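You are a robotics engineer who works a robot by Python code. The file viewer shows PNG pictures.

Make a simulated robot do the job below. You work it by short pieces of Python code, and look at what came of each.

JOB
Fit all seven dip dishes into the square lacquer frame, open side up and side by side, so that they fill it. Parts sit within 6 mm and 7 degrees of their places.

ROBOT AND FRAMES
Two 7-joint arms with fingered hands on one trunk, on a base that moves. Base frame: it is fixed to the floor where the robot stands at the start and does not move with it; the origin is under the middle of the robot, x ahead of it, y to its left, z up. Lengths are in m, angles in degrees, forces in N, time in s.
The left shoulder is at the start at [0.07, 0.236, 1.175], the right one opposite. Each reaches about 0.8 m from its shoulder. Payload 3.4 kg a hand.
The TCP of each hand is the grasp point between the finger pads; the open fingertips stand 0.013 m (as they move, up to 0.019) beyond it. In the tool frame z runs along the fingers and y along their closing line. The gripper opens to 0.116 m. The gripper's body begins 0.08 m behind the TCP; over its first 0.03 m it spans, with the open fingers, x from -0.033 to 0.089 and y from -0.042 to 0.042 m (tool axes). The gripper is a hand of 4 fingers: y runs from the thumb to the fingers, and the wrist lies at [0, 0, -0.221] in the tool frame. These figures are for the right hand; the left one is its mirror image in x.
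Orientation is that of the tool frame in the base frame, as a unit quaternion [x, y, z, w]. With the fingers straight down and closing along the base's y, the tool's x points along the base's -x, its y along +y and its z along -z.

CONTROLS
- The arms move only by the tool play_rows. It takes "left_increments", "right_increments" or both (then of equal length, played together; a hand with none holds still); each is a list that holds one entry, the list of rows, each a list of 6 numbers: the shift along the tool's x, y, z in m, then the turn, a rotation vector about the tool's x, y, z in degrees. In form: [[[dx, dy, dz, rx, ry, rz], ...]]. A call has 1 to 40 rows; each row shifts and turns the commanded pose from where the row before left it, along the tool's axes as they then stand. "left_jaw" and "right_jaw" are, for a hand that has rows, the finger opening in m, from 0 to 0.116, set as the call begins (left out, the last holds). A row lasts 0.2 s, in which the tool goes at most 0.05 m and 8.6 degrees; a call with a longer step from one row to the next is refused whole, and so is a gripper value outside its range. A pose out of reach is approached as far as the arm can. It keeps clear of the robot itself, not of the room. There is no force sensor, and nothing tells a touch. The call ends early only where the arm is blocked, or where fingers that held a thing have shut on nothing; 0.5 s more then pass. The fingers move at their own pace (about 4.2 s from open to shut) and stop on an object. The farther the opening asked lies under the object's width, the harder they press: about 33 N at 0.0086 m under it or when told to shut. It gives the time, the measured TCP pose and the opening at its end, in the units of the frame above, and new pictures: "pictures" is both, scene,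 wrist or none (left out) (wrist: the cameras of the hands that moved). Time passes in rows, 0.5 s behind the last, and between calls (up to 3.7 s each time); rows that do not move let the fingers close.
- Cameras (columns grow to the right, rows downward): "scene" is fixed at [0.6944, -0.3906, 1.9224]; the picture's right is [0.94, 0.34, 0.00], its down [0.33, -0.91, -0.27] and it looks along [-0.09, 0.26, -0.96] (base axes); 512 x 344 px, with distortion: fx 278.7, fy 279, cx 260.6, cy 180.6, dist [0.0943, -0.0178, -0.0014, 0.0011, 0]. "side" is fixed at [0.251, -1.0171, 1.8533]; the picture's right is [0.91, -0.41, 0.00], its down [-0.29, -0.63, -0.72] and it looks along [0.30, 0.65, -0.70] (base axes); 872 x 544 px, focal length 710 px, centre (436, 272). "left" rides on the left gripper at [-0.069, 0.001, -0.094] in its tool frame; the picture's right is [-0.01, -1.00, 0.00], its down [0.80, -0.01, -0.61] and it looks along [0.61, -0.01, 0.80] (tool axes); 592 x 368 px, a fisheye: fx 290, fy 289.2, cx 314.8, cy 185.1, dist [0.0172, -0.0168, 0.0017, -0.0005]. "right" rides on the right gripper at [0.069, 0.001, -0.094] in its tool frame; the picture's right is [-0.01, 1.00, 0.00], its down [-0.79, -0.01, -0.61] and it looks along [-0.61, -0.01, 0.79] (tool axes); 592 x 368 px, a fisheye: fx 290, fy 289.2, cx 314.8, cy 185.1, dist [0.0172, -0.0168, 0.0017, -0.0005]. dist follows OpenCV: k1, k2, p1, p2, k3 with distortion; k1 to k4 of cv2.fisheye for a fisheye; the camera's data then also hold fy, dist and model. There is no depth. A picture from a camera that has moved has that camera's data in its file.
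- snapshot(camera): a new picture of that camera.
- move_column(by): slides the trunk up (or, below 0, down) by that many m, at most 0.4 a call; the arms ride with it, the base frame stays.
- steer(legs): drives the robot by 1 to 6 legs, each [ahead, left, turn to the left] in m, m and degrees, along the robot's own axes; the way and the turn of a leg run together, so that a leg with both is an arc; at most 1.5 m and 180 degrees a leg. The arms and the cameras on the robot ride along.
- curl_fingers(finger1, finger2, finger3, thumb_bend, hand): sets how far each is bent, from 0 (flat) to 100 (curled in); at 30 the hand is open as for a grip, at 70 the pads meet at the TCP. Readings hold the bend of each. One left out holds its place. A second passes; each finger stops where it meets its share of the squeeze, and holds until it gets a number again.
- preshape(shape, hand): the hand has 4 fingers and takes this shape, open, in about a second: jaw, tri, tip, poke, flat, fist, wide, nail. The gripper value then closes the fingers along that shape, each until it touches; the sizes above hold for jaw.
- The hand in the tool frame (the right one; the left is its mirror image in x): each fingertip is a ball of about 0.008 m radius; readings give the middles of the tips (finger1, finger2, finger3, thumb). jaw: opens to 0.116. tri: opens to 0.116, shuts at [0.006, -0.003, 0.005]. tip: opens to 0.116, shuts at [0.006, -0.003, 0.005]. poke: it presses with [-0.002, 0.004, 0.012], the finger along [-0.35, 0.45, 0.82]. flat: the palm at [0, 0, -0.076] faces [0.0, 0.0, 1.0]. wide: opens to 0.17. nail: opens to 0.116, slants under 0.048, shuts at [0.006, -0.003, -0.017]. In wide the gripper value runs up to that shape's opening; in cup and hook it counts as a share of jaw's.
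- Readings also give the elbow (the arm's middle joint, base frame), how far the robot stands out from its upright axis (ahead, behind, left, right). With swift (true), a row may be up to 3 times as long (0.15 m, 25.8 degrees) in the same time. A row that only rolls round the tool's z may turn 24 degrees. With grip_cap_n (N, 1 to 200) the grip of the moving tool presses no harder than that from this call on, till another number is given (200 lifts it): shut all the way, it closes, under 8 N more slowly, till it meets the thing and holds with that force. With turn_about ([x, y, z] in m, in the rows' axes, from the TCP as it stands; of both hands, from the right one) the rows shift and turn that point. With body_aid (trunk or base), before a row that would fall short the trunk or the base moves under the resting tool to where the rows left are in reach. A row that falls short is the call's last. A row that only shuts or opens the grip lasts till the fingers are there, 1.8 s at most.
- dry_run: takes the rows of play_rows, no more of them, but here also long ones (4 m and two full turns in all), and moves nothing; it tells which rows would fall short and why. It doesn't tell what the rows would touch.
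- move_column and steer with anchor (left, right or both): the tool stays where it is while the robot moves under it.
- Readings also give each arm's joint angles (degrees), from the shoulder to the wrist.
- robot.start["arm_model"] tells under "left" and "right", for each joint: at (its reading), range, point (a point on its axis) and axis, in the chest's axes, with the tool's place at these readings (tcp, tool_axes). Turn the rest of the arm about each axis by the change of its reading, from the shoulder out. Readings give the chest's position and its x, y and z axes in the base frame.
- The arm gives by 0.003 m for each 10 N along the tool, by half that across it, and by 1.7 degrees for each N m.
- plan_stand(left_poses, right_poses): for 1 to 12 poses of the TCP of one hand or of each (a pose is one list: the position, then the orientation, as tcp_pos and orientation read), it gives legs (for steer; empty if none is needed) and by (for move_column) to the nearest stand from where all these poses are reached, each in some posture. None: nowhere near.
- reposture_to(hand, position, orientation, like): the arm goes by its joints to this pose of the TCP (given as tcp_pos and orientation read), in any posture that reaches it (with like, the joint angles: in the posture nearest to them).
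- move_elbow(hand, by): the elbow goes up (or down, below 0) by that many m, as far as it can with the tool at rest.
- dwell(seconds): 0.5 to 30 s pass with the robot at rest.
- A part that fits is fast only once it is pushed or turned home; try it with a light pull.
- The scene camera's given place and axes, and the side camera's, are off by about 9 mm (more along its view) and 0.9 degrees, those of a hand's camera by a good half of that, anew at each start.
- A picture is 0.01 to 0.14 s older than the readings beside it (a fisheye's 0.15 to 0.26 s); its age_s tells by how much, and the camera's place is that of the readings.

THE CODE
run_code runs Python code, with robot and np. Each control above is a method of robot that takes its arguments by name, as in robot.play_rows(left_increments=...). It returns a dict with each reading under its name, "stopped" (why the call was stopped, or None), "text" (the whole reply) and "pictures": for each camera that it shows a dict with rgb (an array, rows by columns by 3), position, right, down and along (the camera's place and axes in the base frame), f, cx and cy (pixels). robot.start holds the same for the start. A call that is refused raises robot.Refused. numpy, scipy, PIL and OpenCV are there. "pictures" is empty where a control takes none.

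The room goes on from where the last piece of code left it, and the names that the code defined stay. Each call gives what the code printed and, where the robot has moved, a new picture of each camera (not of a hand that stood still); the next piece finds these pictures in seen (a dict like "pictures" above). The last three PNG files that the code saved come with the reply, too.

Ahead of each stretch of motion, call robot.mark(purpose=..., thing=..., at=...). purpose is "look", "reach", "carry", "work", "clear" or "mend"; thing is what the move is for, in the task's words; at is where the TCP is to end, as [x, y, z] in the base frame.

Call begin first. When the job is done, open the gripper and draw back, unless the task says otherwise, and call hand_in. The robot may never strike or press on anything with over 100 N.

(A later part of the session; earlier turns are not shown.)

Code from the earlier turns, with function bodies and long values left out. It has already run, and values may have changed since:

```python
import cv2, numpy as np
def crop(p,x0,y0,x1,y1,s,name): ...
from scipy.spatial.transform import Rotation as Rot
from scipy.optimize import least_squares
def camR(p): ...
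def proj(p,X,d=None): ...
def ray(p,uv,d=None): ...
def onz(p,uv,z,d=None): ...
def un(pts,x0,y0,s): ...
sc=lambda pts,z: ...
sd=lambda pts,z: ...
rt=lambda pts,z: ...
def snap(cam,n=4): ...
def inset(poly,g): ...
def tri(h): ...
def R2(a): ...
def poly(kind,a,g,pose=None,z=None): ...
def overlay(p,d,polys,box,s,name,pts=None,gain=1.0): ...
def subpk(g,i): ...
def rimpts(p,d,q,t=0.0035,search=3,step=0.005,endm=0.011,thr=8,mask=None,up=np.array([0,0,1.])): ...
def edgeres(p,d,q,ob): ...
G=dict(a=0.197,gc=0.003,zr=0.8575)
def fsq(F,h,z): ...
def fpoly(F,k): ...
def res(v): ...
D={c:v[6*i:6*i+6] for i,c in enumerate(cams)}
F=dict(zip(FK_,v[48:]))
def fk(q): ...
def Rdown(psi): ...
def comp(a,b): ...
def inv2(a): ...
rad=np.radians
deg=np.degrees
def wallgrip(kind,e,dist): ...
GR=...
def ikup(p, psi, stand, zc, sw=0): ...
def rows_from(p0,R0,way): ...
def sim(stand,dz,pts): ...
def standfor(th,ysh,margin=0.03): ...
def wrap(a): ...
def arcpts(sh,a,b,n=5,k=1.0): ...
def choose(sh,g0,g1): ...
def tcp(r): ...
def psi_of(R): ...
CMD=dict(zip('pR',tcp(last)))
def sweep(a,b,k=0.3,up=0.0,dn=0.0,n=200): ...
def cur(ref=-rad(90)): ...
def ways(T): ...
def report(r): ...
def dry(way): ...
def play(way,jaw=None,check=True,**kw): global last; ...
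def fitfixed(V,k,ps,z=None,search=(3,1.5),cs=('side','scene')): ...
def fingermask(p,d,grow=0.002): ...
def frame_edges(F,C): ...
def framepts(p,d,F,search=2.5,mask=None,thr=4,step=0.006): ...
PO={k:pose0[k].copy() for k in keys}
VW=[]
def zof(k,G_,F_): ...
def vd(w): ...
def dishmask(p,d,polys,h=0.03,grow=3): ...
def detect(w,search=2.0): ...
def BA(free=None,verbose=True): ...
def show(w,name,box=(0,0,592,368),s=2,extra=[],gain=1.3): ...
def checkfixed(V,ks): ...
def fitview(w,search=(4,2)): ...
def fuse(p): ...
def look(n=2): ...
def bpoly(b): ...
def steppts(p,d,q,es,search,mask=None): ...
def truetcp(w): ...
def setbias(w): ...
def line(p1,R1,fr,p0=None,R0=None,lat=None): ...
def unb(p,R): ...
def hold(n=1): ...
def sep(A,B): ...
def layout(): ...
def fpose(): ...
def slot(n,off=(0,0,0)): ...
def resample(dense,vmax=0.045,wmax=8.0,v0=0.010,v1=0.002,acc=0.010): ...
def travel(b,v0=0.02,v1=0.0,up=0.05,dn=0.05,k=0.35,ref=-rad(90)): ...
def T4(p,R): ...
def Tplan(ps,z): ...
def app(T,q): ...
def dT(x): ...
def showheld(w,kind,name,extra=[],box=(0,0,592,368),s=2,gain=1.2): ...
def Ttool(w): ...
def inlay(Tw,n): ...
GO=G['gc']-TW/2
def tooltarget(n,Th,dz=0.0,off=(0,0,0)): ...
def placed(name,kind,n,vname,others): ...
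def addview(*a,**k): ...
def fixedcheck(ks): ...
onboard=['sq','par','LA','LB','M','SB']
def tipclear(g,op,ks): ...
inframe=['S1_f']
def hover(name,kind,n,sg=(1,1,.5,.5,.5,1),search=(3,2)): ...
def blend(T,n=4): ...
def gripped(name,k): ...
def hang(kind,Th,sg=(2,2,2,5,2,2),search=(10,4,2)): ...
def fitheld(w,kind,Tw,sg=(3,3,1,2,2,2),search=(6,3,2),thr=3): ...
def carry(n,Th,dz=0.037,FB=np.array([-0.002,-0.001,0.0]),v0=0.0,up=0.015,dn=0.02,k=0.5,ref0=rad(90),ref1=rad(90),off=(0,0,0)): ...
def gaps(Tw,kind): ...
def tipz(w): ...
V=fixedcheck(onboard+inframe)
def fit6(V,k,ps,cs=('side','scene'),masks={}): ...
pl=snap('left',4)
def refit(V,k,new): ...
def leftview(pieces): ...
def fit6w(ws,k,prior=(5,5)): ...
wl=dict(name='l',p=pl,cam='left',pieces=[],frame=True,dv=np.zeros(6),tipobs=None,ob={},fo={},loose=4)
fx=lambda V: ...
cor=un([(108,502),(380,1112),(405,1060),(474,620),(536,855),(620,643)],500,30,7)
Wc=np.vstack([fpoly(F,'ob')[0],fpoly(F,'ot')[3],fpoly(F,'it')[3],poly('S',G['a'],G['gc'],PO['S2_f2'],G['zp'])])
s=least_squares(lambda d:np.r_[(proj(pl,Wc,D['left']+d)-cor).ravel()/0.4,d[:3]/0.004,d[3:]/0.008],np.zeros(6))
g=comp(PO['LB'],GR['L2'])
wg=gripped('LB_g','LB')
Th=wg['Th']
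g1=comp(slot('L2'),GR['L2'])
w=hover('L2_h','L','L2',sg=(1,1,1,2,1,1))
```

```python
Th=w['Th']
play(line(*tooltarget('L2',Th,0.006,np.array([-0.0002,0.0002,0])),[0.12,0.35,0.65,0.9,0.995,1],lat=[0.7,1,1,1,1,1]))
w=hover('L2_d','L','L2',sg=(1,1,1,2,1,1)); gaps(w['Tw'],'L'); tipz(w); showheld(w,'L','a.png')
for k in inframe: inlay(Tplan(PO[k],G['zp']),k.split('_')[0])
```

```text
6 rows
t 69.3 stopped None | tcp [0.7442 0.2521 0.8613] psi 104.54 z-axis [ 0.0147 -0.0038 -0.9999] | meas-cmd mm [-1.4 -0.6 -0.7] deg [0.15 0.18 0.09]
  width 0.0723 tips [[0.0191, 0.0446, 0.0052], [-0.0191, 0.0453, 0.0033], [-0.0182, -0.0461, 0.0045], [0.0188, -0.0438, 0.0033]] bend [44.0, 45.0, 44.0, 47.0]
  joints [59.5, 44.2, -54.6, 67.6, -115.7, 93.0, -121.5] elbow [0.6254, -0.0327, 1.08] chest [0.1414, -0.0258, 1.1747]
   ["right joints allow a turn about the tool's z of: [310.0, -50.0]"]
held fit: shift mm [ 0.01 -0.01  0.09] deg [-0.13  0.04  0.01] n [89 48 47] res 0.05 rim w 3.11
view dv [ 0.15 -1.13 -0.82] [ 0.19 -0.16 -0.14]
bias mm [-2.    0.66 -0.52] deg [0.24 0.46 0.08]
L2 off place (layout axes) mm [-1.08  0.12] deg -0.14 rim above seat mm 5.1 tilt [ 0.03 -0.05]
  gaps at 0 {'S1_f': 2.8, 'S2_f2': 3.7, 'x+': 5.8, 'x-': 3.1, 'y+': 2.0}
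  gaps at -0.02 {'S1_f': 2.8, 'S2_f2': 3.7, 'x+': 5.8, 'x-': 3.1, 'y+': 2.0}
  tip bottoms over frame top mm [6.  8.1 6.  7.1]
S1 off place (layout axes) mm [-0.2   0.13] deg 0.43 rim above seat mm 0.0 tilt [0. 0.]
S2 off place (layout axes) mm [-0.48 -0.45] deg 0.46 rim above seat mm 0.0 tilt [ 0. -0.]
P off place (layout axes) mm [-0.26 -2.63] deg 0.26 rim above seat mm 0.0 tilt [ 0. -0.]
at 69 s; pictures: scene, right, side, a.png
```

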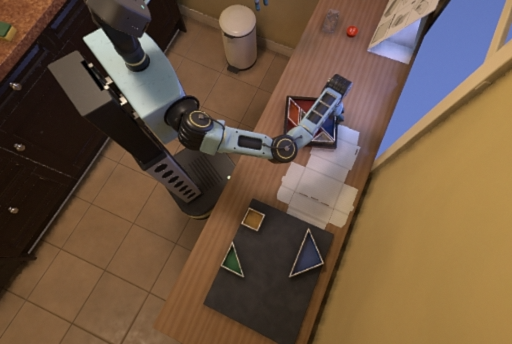

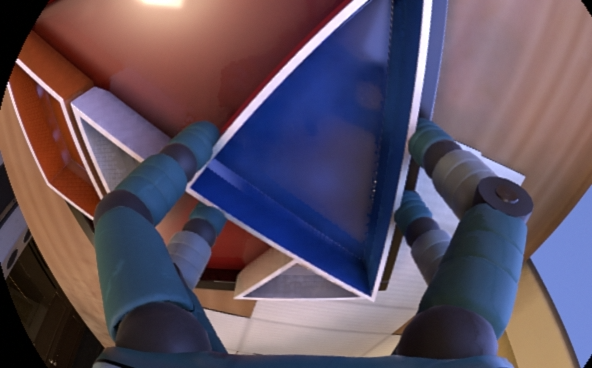

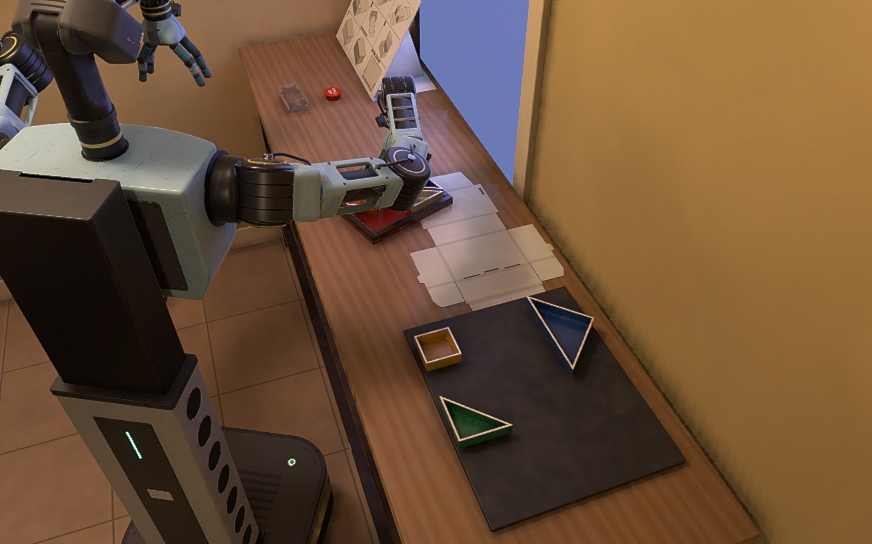

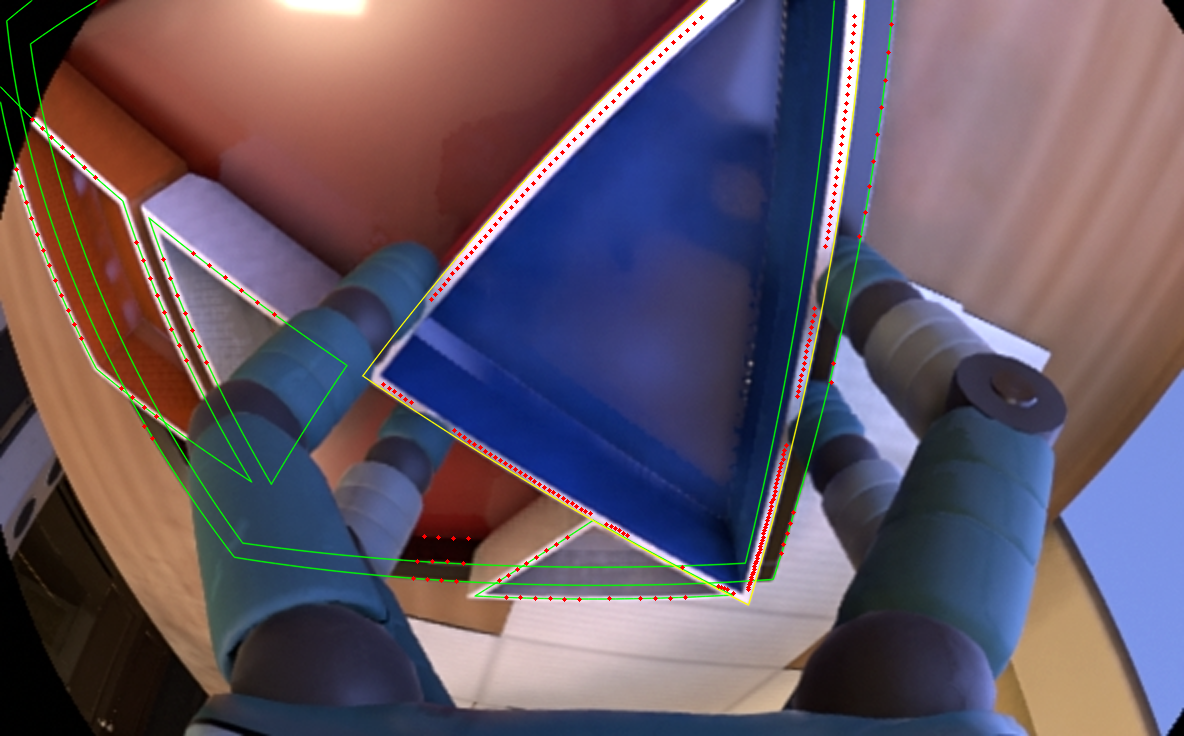

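```python
Th=w['Th']
play(line(*tooltarget('L2',Th,-0.0008,np.array([0.0005,0.0004,0])),[0.3,0.65,0.9,1],lat=[0.7,1,1,1]))
robot.mark(purpose='clear',thing='large triangular dip dish',at=[float(CMD['p'][0]),float(CMD['p'][1]),0.885])
play(hold(1),jaw=0.091,check=False)
w=placed('L2_f','L','L2','L2_r',inframe); gaps(Tplan(PO['L2_f'],G['zp']),'L'); inframe.append('L2_f'); tipz(w); show(w,'a.png')
```

```text
4 rows
t 70.7 stopped None | tcp [0.7453 0.25   0.8569] psi 104.54 z-axis [ 0.0175 -0.0035 -0.9998] | meas-cmd mm [-1.  -1.3  0.8] deg [ 0.22  0.04 -0.05]
  width 0.0723 tips [[0.0191, 0.0446, 0.0052], [-0.0191, 0.0453, 0.0033], [-0.0182, -0.0461, 0.0045], [0.0188, -0.0438, 0.0033]] bend [45.0, 45.0, 44.0, 47.0]
  joints [59.0, 44.4, -54.8, 67.5, -115.7, 92.3, -121.8] elbow [0.6239, -0.0332, 1.079] chest [0.1411, -0.026, 1.1747]
   ["right joints allow a turn about the tool's z of: [310.0, -50.0]"]
1 rows
t 72.0 stopped None | tcp [0.7447 0.2508 0.8563] psi 104.54 z-axis [ 0.0175 -0.0035 -0.9998] | meas-cmd mm [-1.6 -0.5  0.2] deg [ 0.22  0.04 -0.05]
  width 0.0906 tips [[0.0186, 0.0536, 0.0052], [-0.0182, 0.0534, 0.0037], [-0.0198, -0.0541, 0.0051], [0.0177, -0.0542, 0.0039]] bend [38.0, 39.0, 39.0, 39.0]
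  joints [58.8, 44.4, -54.8, 67.6, -115.7, 92.2, -121.7] elbow [0.625, -0.0375, 1.0795] chest [0.1411, -0.0259, 1.1747]
   ["right joints allow a turn about the tool's z of: [310.0, -50.0]"]
held fit: shift mm [-1.19 -1.01  1.36] deg [ 0.01  0.13 -0.22] n [106  64  68] res 0.08 rim w 3.10
held fit: shift mm [-1.27 -0.63  0.79] deg [ 0.2  -0.2  -0.21] n [106  64  70] res 0.07 rim w 3.10
{'a': 0.1996, 'gc': 0.0027, 'zr': 0.8594, 'zp': 0.8591, 'x': 0.6873, 'y': 0.2365, 'yaw': 0.2534, 'hi': 0.101, 'ho': 0.1135, 'zt': 0.8434, 'zf': 0.8319, 'zb': 0.8234} yaw 14.52 sd mm [0.36 0.05 0.57 0.57 0.26 0.27 1.16 0.12 0.13 0.57 0.57 0.68]
mount [ 2.58  0.29 -3.42] [ 0.42 -0.29  0.03] sd [0.21 0.3  0.52]
  l [ 0.08  0.6  -0.89] [-0.21  0.13 -0.21] rim 77 0.06 frame 136 0.13
  LB_g [ 0.9  -0.18  0.09] [-0.04  0.09  0.18] rim 45 0.07 frame 0 
  L2_h [ 0.3  -0.54 -0.07] [ 0.17 -0.1  -0.12] rim 62 0.06 frame 12 0.09
  L2_d [ 0.26 -1.35 -0.67] [ 0.1  -0.2  -0.14] rim 63 0.07 frame 30 0.15
  L2_r [-0.19  0.14  0.81] [ 0.24 -0.13 -0.15] rim 131 0.07 frame 36 0.28
bias mm [-2.42 -0.28 -0.36] deg [ 0.37  0.35 -0.02]
L2 off place (layout axes) mm [1.61 0.72] deg -0.19 rim above seat mm 0.0 tilt [0. 0.]
  gaps at 0 {'S1_f': 0.8, 'S2_f2': 4.4, 'x+': 2.7, 'x-': 5.5, 'y+': 1.1}
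  gaps at -0.02 {'S1_f': 0.8, 'S2_f2': 4.4, 'x+': 2.7, 'x-': 5.5, 'y+': 1.1}
  tip bottoms over frame top mm [ 0.2  1.8 -0.8  0.2]
at 72 s; pictures: scene, right, side, a.png
```

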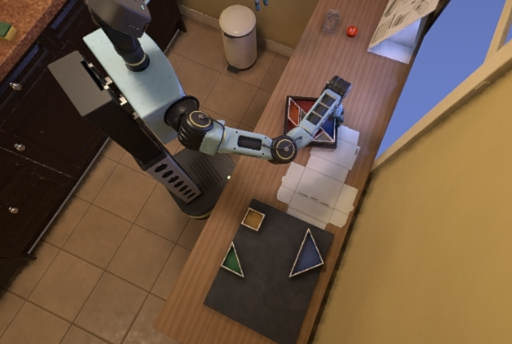

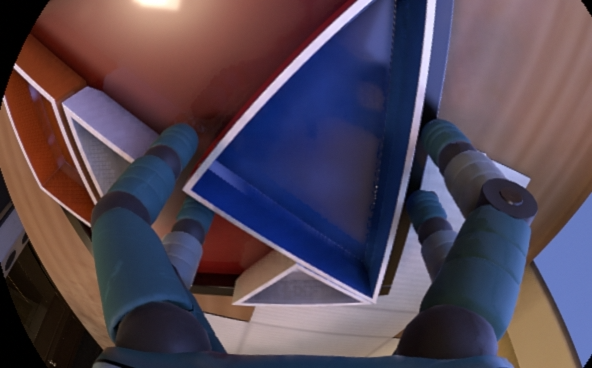

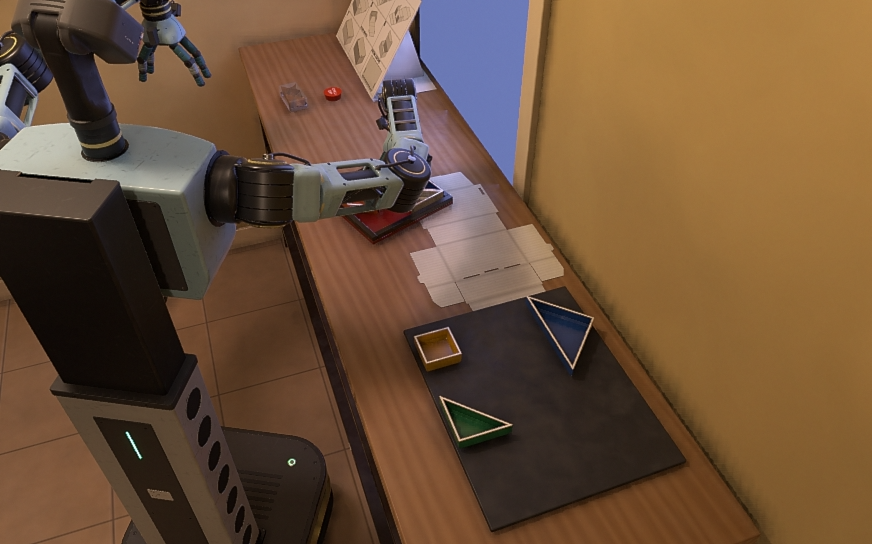

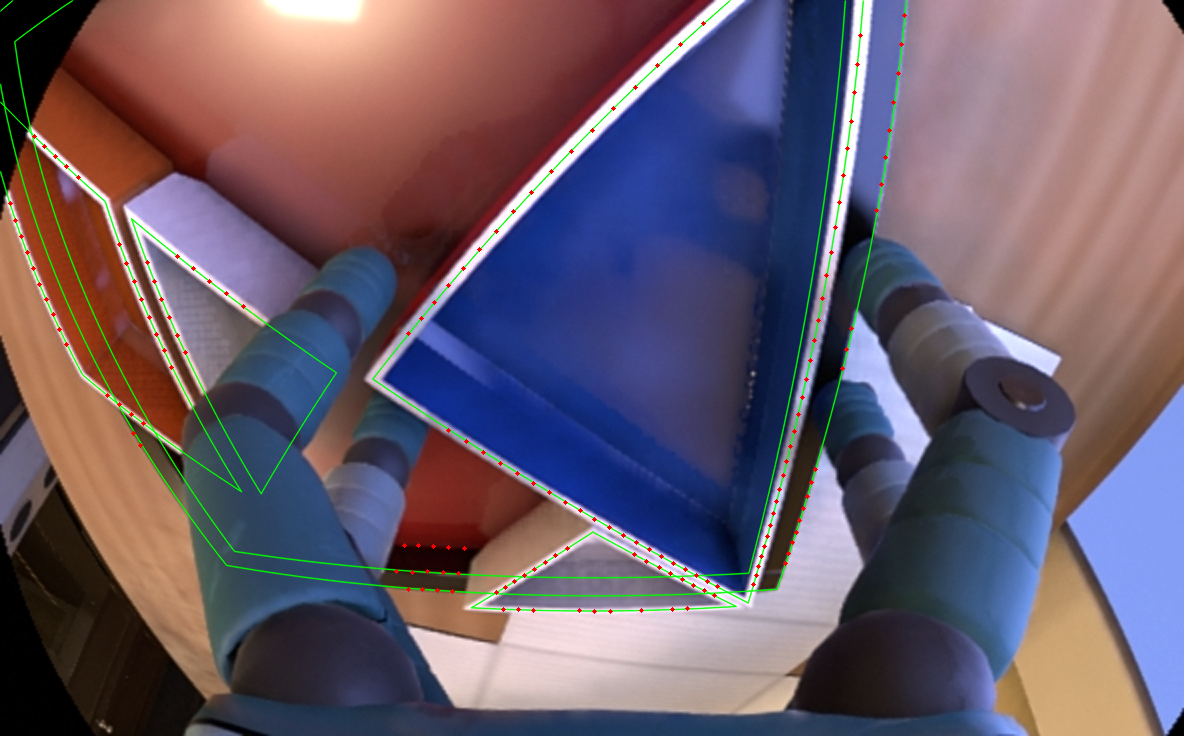

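```python
GR['L1']=wallgrip('L',0,None); g=comp(PO['LA'],GR['L1']); g1=comp(slot('L1'),GR['L1']); print(g,g1)
BB=np.array([-0.001,-0.0016,0.0005])
for f in (0,np.pi):
    tgt=np.r_[g[:2],0.884,g[2]+f]; tgt[:3]-=BB
    T=travel(tgt,v0=0.024,up=0.035,dn=0.03,k=0.4,ref=rad(90))
    a=tgt+[0,0,0.03,0]; b_=np.r_[g1[:2],0.91,g1[2]+f]
    for tl in (0,5):
        Rt=Rot.from_rotvec(np.r_[np.cos(g1[2]),np.sin(g1[2]),0]*rad(tl)).as_matrix()
        way=ways(T[::-3][::-1])+ways([tgt-[0,0,0.028,0],a]+list(sweep(a,b_,0.4,n=8)[1:-1]))+[(b_[:3],Rt@Rdown(b_[3])),(b_[:3]-[0,0,0.054],Rt@Rdown(b_[3]))]
        print(round(deg(tgt[3])),round(deg(b_[3])),tl,len(T),dry(way))
```

```text
[ 0.8067 -0.3035 -1.6484] [ 0.6632  0.3308 -2.8882]
-94 -165 0 31 every row is in reach
-94 -165 5 31 every row is in reach
86 15 0 19 every row is in reach
86 15 5 19 every row is in reach
at 72 s; pictures: scene, side
```

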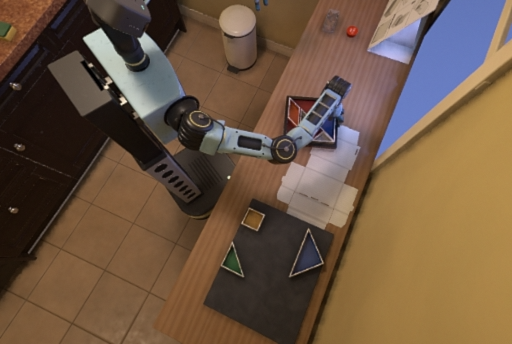

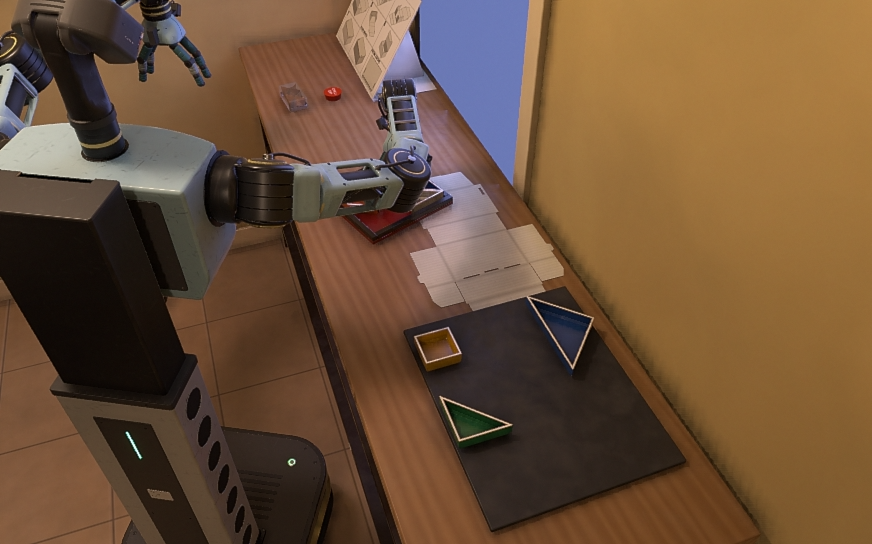

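```python
way=blend(T)
play(way[:2])
robot.mark(purpose='reach',thing='second large triangular dip dish',at=[float(g[0]),float(g[1]),0.857])
play(way[2:],jaw=0.016)
w=addview('LA_h',look(),'right',list(onboard),False); fitview(w); detect(w,2); BA(verbose=False); setbias(w); print(w['dv'])
V=fixedcheck(onboard+inframe); show(w,'a.png')
def leftview():
    global wl
    p=snap('left',2); C,Rt=ray(wl['p'],[[300,180]],vd(wl))[0],camR(wl['p'])@Rot.from_rotvec(vd(wl)[3:]).as_matrix(); Rc=camR(p)
    dv=np.r_[Rc.T@(C-p['position']),Rot.from_matrix(Rc.T@Rt).as_rotvec()]-D['left']
    wl=dict(name='l',p=p,cam='left',pieces=list(inframe),frame=False,dv=dv,tipobs=None,ob={},fo={},loose=4); fitview(wl,(2.5,1.5)); wl['frame']=True; fitview(wl,(1.2,)); return wl
show(leftview(),'b.png',(490,20,592,200),6,gain=1.0)
```

```text
2 rows
t 72.8 stopped None | tcp [0.7452 0.248  0.8858] psi 104.54 z-axis [ 0.016  -0.0022 -0.9999] | meas-cmd mm [-2.1 -0.6  1.5] deg [0.29 0.14 0.05]
  width 0.0903 tips [[0.0186, 0.0536, 0.0052], [-0.0182, 0.0534, 0.0037], [-0.0198, -0.0541, 0.0051], [0.0177, -0.0542, 0.0039]] bend [38.0, 39.0, 39.0, 39.0]
  joints [61.0, 46.0, -54.0, 70.2, -114.5, 95.7, -120.9] elbow [0.6263, -0.0395, 1.0896] chest [0.141, -0.026, 1.1747]
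   ["right joints allow a turn about the tool's z of: [310.0, -50.0]"]
17 rows
t 76.4 stopped None | tcp [ 0.8079 -0.3024  0.8831] psi 85.38 z-axis [-0.0027  0.0029 -1.    ] | meas-cmd mm [ 0.2 -0.5 -0.4] deg [ 0.17  0.16 -0.17]
  width 0.0151 tips [[0.0195, 0.0157, 0.0045], [-0.0194, 0.0166, 0.005], [-0.0197, -0.0159, 0.0052], [0.0171, -0.0164, 0.0047]] bend [65.0, 65.0, 64.0, 65.0]
  joints [44.3, 120.8, -90.7, 78.9, -55.0, 57.2, -171.1] elbow [0.5405, -0.3006, 1.2556] chest [0.141, -0.0272, 1.1752]
   ["right joints allow a turn about the tool's z of: [360.0, 0.0]"]
bias mm [-1.78 -0.1   1.1 ] deg [-0.06 -0.08  0.04]
[-0.0012  0.0008 -0.0013 -0.0039  0.0057 -0.0003]
   sq [0.2 0.2] 0.06 0.06 44
   LA [0.  0.1] -0.02 0.09 104
   M [0. 0.] -0.06 0.05 100
   S1_f [1.6 1.3] 0.56 0.09 34
   S2_f2 [0.4 0.3] 1.18 0.11 26
   P_f2 [-0.6 -0.1] -0.06 0.06 48
   L2_f [-0.4 -0.6] -0.21 0.1 100
at 76 s; pictures: scene, right, side, a.png, b.png
```

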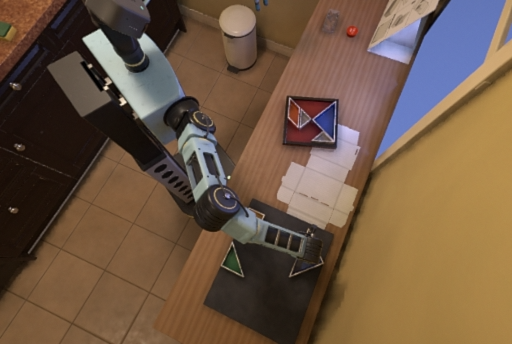

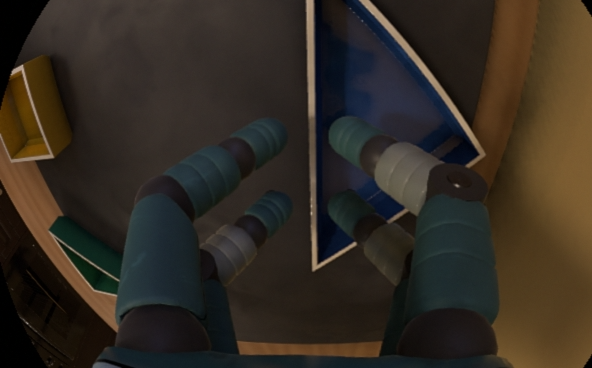

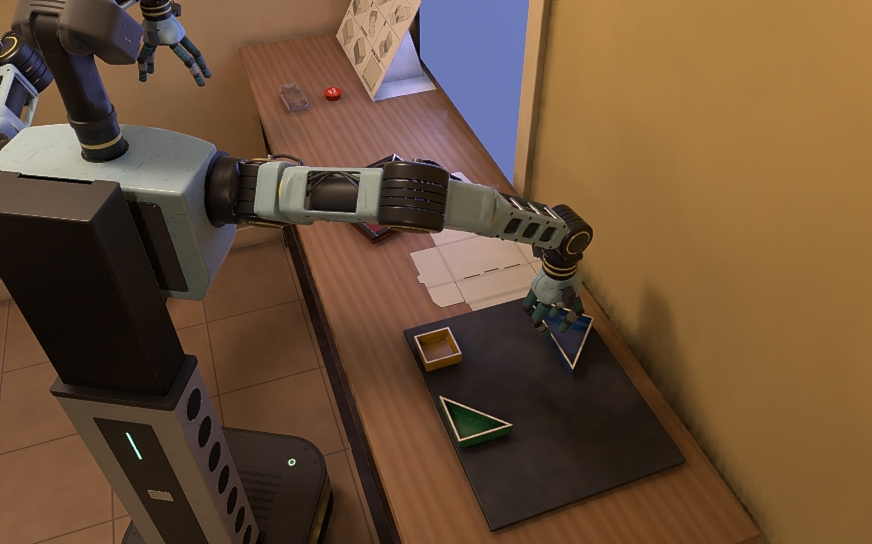

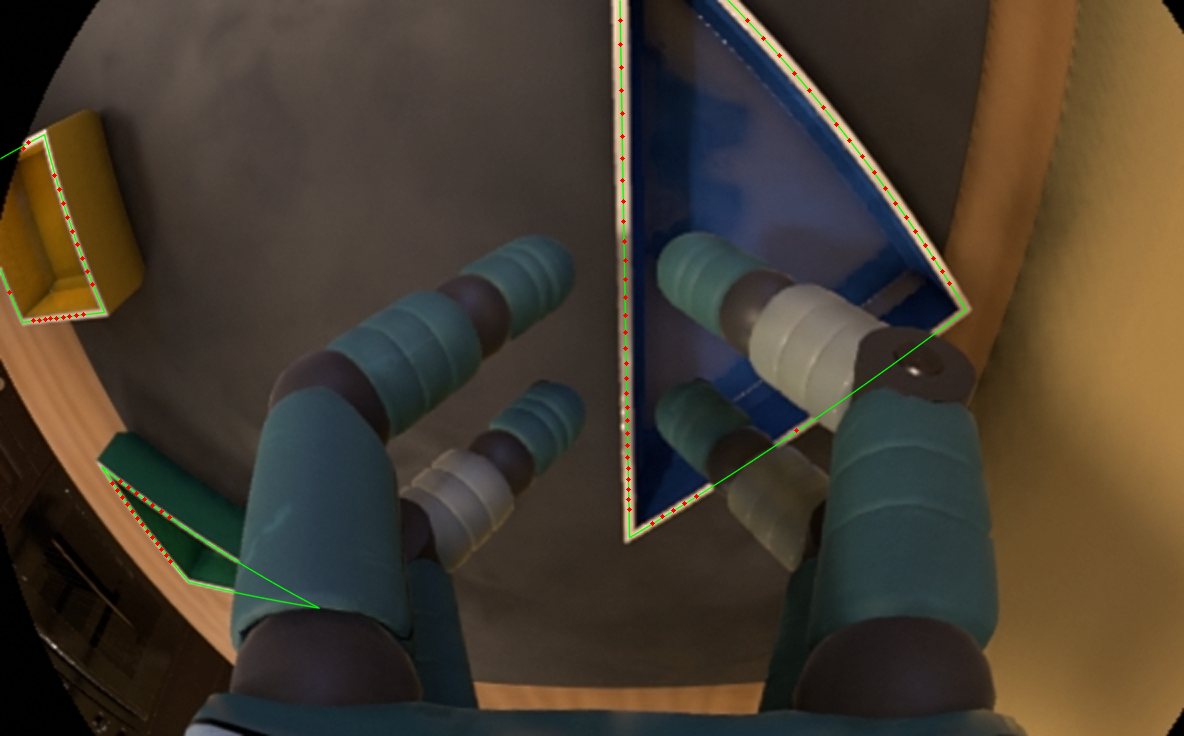

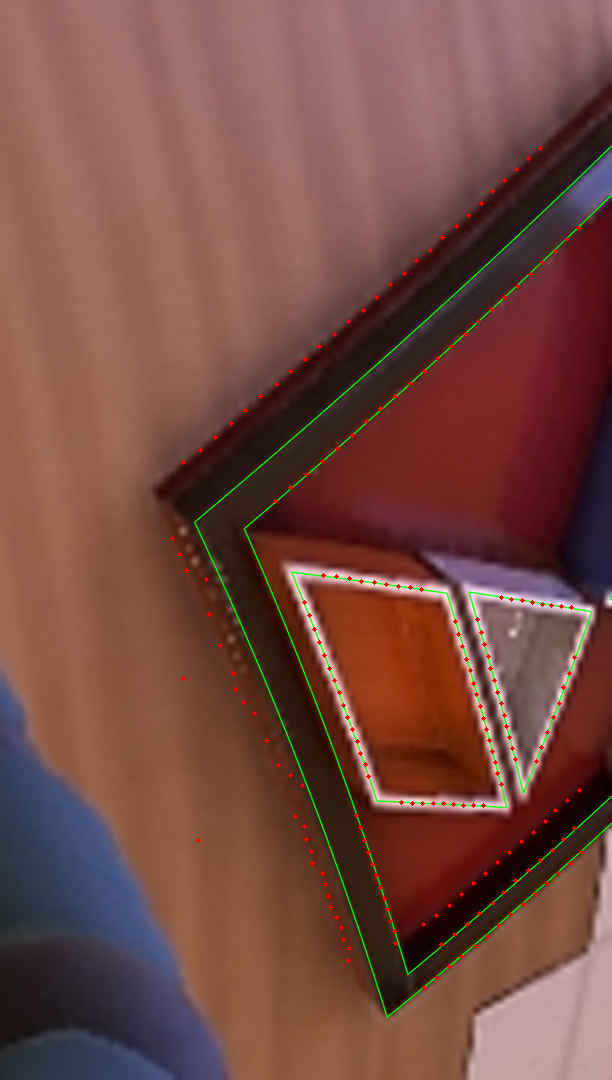

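```python
g=comp(PO['LA'],GR['L1'])
play(line(*unb([g[0],g[1],G['zr']-0.002],Rdown(g[2]+np.pi)),[0.3,0.65,0.9,1],lat=[0.8,1,1,1]))
play(hold(1),jaw=0.0,grip_cap_n=40,check=False)
onboard.remove('LA'); wg=gripped('LA_g','LA'); Th=wg['Th']
g1=comp(slot('L1'),GR['L1'])
robot.mark(purpose='carry',thing='second large triangular dip dish',at=[float(g1[0]),float(g1[1]),0.857])
play(line(CMD['p']+[-0.002,0.006,0.045],CMD['R'],[0.1,0.3,0.6,0.85,1],lat=[0,0.1,0.35,0.7,1]))
u=hang('L',Th,sg=(2,2,2,8,2,2),search=(14,8,4,2)); showheld(u,'L','a.png')
```

```text
4 rows
t 77.7 stopped None | tcp [ 0.8067 -0.3049  0.8563] psi 85.38 z-axis [-0.0028  0.0001 -1.    ] | meas-cmd mm [-2.  -1.5  0.2] deg [-0.05  0.08 -0.12]
  width 0.0151 tips [[0.0195, 0.0157, 0.0045], [-0.0194, 0.0166, 0.005], [-0.0197, -0.0159, 0.0052], [0.0171, -0.0164, 0.0047]] bend [65.0, 65.0, 64.0, 65.0]
  joints [45.1, 117.4, -94.5, 76.9, -54.1, 53.9, -172.0] elbow [0.5486, -0.2984, 1.2423] chest [0.141, -0.0272, 1.1752]
   ["right joints allow a turn about the tool's z of: [360.0, 0.0]"]
1 rows
t 79.1 stopped None | tcp [ 0.8068 -0.3049  0.8563] psi 85.38 z-axis [-0.0014  0.0015 -1.    ] | meas-cmd mm [-1.9 -1.5  0.2] deg [ 0.03 -0.   -0.12]
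  width 0.0001 tips [[0.0185, 0.0076, 0.0049], [-0.0191, 0.0076, 0.0037], [-0.0188, -0.0065, 0.0041], [0.0178, -0.0061, 0.0041]] bend [70.0, 71.0, 71.0, 71.0]
  joints [45.1, 117.5, -94.6, 77.0, -54.1, 53.7, -172.0] elbow [0.5467, -0.2965, 1.2463] chest [0.141, -0.0271, 1.1752]
   ["right joints allow a turn about the tool's z of: [360.0, 0.0]"]
bias mm [-0.07 -0.31 -0.61] deg [-0.05 -0.06 -0.02]
held fit: shift mm [-0.91  1.82  0.63] deg [-0.24  0.2  -0.33] n [103  29  62] res 0.08 rim w 3.20
[[-1.     -0.0045 -0.0035  0.001 ]
 [-0.0045  1.      0.0039  0.0387]
 [ 0.0035  0.0039 -1.     -0.0043]
 [ 0.      0.      0.      1.    ]]
5 rows
t 80.6 stopped None | tcp [ 0.8045 -0.2987  0.9014] psi 85.38 z-axis [-0.0042  0.0016 -1.    ] | meas-cmd mm [-2.2 -1.3  0.3] deg [ 0.03  0.16 -0.12]
  width 0.0001 tips [[0.0191, 0.0086, 0.0049], [-0.0191, 0.0076, 0.0037], [-0.0188, -0.0065, 0.0041], [0.0178, -0.0061, 0.0041]] bend [70.0, 70.0, 71.0, 71.0]
  joints [43.2, 123.0, -87.8, 80.8, -55.4, 59.1, -170.0] elbow [0.5314, -0.3025, 1.268] chest [0.141, -0.0272, 1.1752]
   ["right joints allow a turn about the tool's z of: [360.0, 0.0]"]
held fit: shift mm [ 0.17  0.78 -3.35] deg [-5.08  0.12 -0.25] n [103  28  62] res 0.07 rim w 3.14
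[[-0.9999 -0.0084 -0.0061  0.0009]
 [-0.0089  0.9957  0.0924  0.0395]
 [ 0.0053  0.0924 -0.9957 -0.001 ]
 [ 0.      0.      0.      1.    ]] tilt in hand [-0.3505  5.2917]
at 81 s; pictures: scene, right, side, a.png
```

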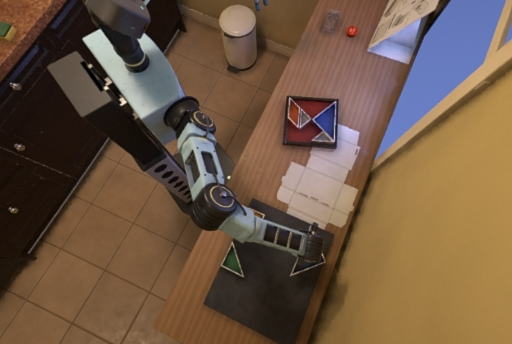

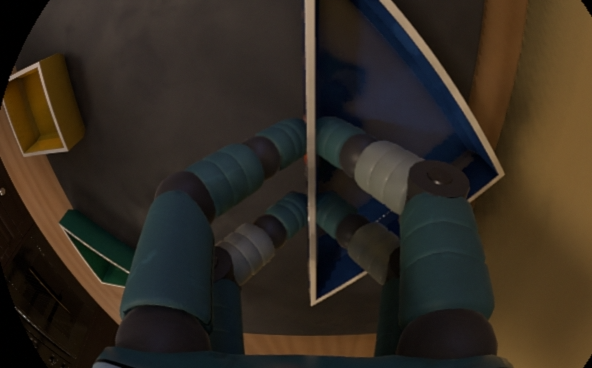

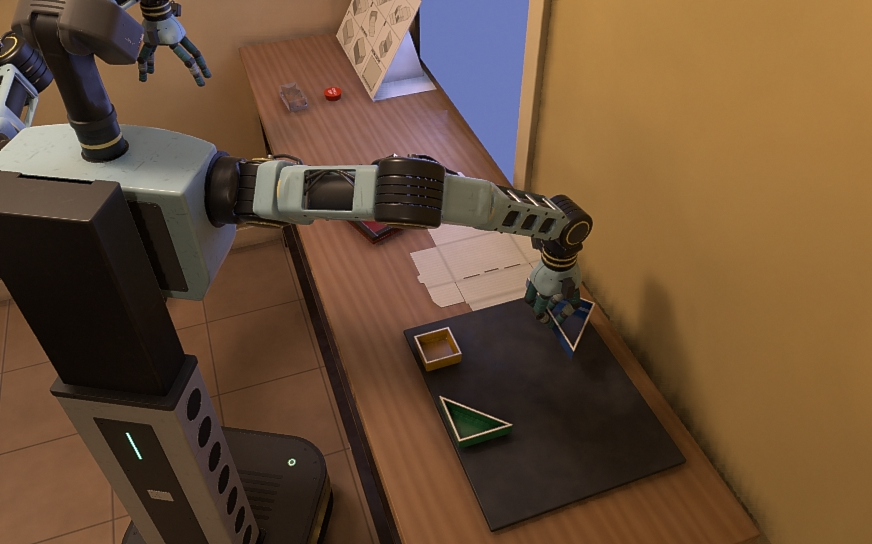

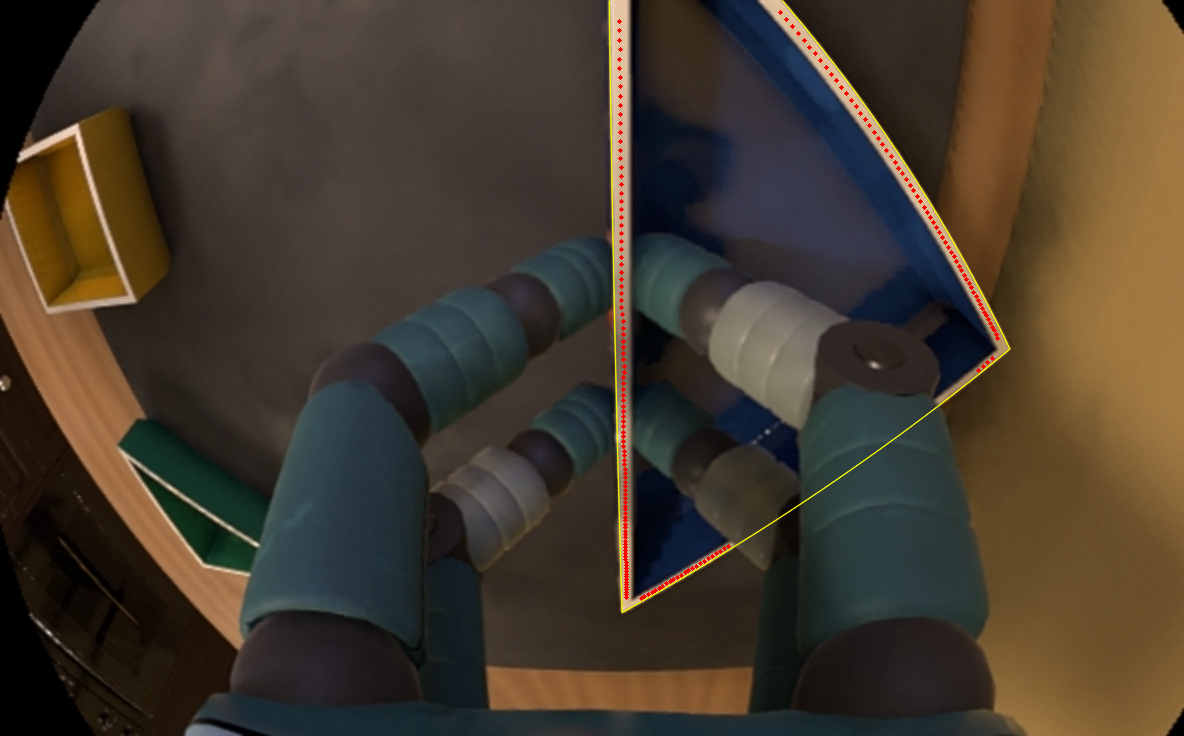

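```python
Th=u['Th']
play(carry('L1',Th,dz=0.044,up=0.025,dn=0.02,k=0.4,ref1=0))
w=hover('L1_h','L','L1',sg=(2,2,3,6,2,2),search=(12,6,3,2)); gaps(w['Tw'],'L'); showheld(w,'L','a.png'); print(w['Th'],deg(w['Th'][:2,2]))
```

```text
[[ 0.807 -0.29   0.906 84.607]
 [ 0.808 -0.271  0.909 82.502]
 [ 0.809 -0.243  0.912 79.337]
 [ 0.766  0.088  0.916 43.419]
 [ 0.678  0.306  0.906 18.302]
 [ 0.669  0.322  0.903 16.258]
 [ 0.665  0.33   0.9   15.26 ]
 [ 0.664  0.332  0.898 15.028]]
21 rows
t 85.4 stopped None | tcp [0.6614 0.3307 0.8996] psi 15.29 z-axis [ 0.0179 -0.0883 -0.9959] | meas-cmd mm [-2.3 -1.3  1.1] deg [0.14 0.03 0.26]
  width 0.0001 tips [[0.0191, 0.0086, 0.0049], [-0.0191, 0.0076, 0.0037], [-0.0188, -0.0065, 0.0041], [0.0178, -0.0061, 0.0041]] bend [70.0, 70.0, 71.0, 71.0]
  joints [65.2, 24.9, -51.5, 59.8, -125.4, 105.0, -24.6] elbow [0.5844, 0.0522, 1.0833] chest [0.1408, -0.0243, 1.1744]
   ["right joints allow a turn about the tool's z of: [210.0, -150.0]"]
held fit: shift mm [-0.11  0.44 -1.8 ] deg [-2.93 -0.06  0.15] n [103  29  61] res 0.07 rim w 3.07
view dv [-0.21 -0.54  0.68] [-0.05  0.02 -0.05]
bias mm [-2.83 -1.04  0.34] deg [0.11 0.14 0.28]
L1 off place (layout axes) mm [ 0.28 -0.52] deg 0.44 rim above seat mm 42.4 tilt [ 0.96 -2.93]
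  gaps at 0 {'S2_f2': 1.8, 'P_f2': 2.7, 'L2_f': 3.8, 'x-': 1.8, 'y+': 4.7, 'y-': 3.6}
  gaps at -0.02 {'S2_f2': 2.5, 'P_f2': 3.4, 'L2_f': 4.6, 'x-': 0.7, 'y+': 4.8, 'y-': 3.5}
[[-1.     -0.0056 -0.0053  0.001 ]
 [-0.0063  0.9897  0.1432  0.0398]
 [ 0.0045  0.1432 -0.9897  0.0009]
 [ 0.      0.      0.      1.    ]] [-0.3063  8.2059]
at 85 s; pictures: scene, right, side, a.png
```

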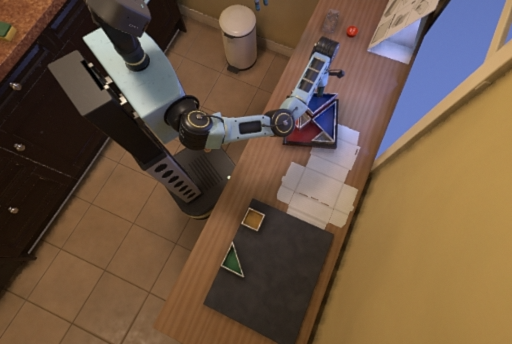

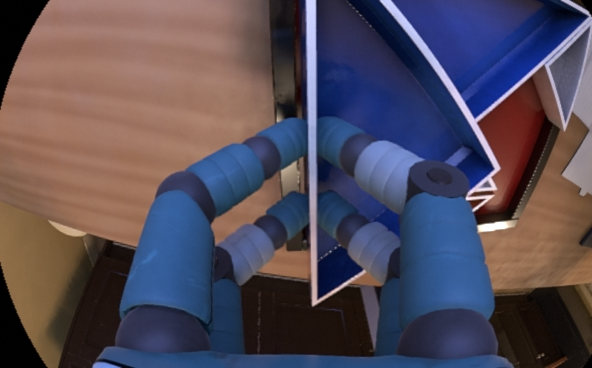

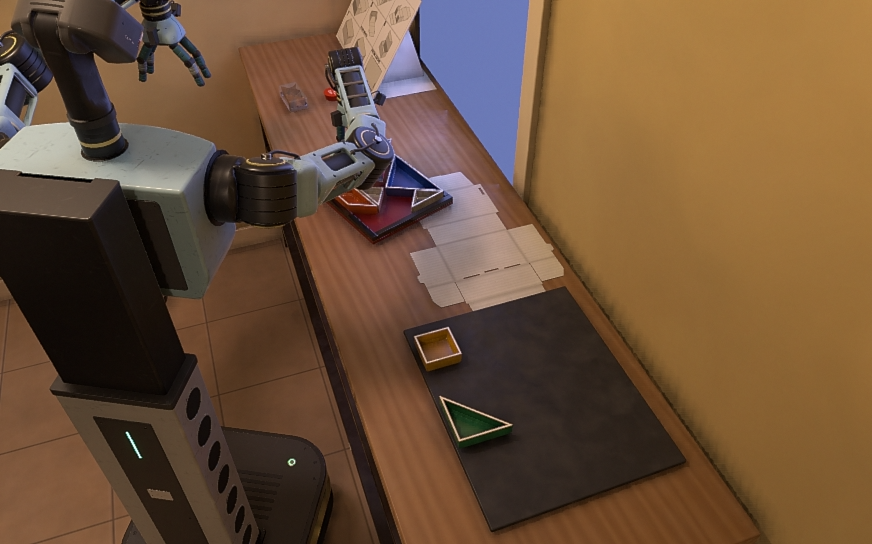

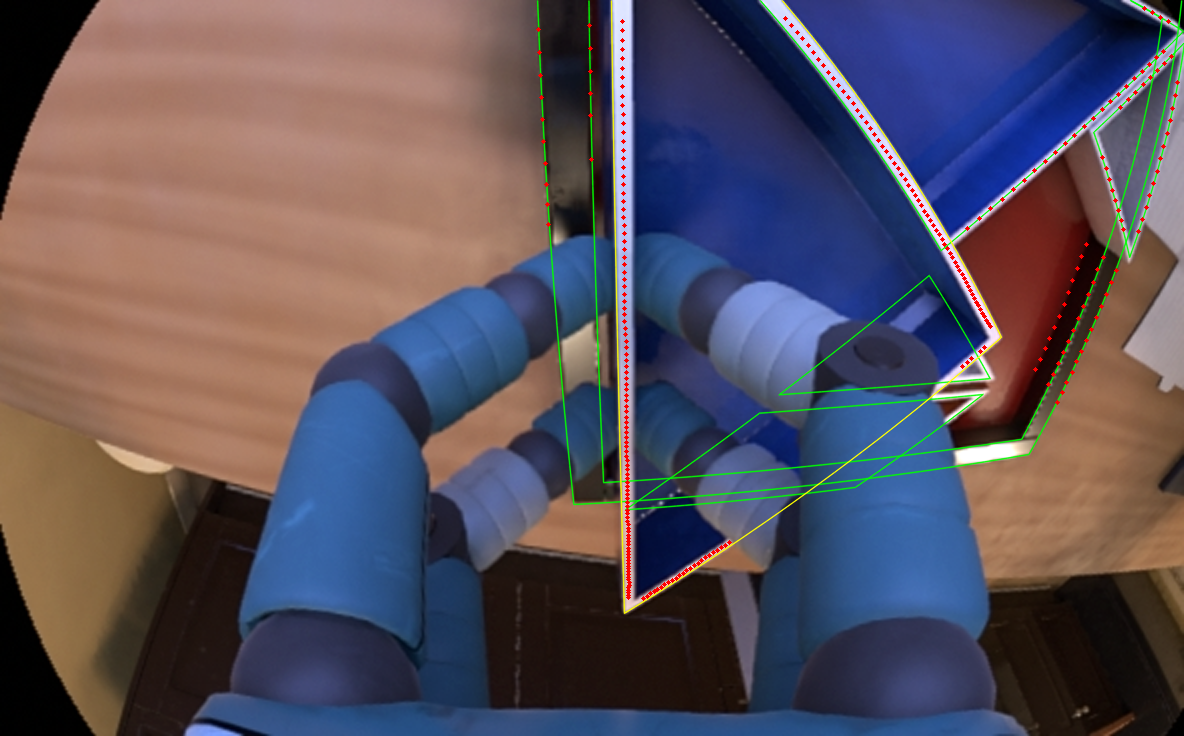

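```python
def tooltarget(n,Th,dz=0.0,off=(0,0,0),tilt=(0,0,0)):
    T=Tplan(slot(n,off),G['zp']+dz)@dT(np.r_[0,0,0,rad(tilt)])@np.linalg.inv(Th); return unb(T[:3,3],T[:3,:3])
Th=w['Th']
play(line(*tooltarget('L1',Th,0.009,np.array([0.0006,0.0004,0]),(-1.0,0,0)),[0.1,0.25,0.5,0.75,0.93,0.995,1],lat=[0.5,0.95,1,1,1,1,1]))
w=hover('L1_d','L','L1',sg=(2,2,3,4,2,2),search=(8,4,2)); gaps(w['Tw'],'L'); tipz(w); showheld(w,'L','a.png'); print(deg(w['Th'][:2,2]))
```

```text
7 rows
t 87.2 stopped None | tcp [0.6637 0.3308 0.8644] psi 14.60 z-axis [ 0.0256 -0.1215 -0.9923] | meas-cmd mm [-1.3 -1.1  0.7] deg [0.21 0.2  0.02]
  width 0.0001 tips [[0.0191, 0.0086, 0.0049], [-0.0191, 0.0076, 0.0037], [-0.0188, -0.0065, 0.0041], [0.0178, -0.0061, 0.0041]] bend [70.0, 70.0, 71.0, 71.0]
  joints [64.1, 22.7, -53.8, 54.5, -126.9, 101.5, -25.4] elbow [0.5753, 0.0611, 1.0718] chest [0.1407, -0.0242, 1.1744]
   ["right joints allow a turn about the tool's z of: [210.0, -150.0]"]
held fit: shift mm [ 0.11  0.02 -0.14] deg [ 0.02 -0.04 -0.  ] n [103  28  62] res 0.07 rim w 3.03
view dv [0.66 0.2  0.3 ] [-0.19  0.06 -0.14]
bias mm [-2.42 -1.6   0.96] deg [0.2  0.42 0.11]
L1 off place (layout axes) mm [1.37 0.34] deg -0.17 rim above seat mm 9.5 tilt [ 0.57 -1.03]
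  gaps at 0 {'S2_f2': 1.4, 'P_f2': 3.2, 'L2_f': 2.9, 'x-': 3.3, 'y+': 3.4, 'y-': 4.9}
  gaps at -0.02 {'S2_f2': 1.6, 'P_f2': 3.4, 'L2_f': 3.2, 'x-': 2.9, 'y+': 3.5, 'y-': 4.8}
  tip bottoms over frame top mm [ 9.8 11.2  9.1  8.8]
[-0.2625  8.1863]
at 87 s; pictures: scene, right, side, a.png
```

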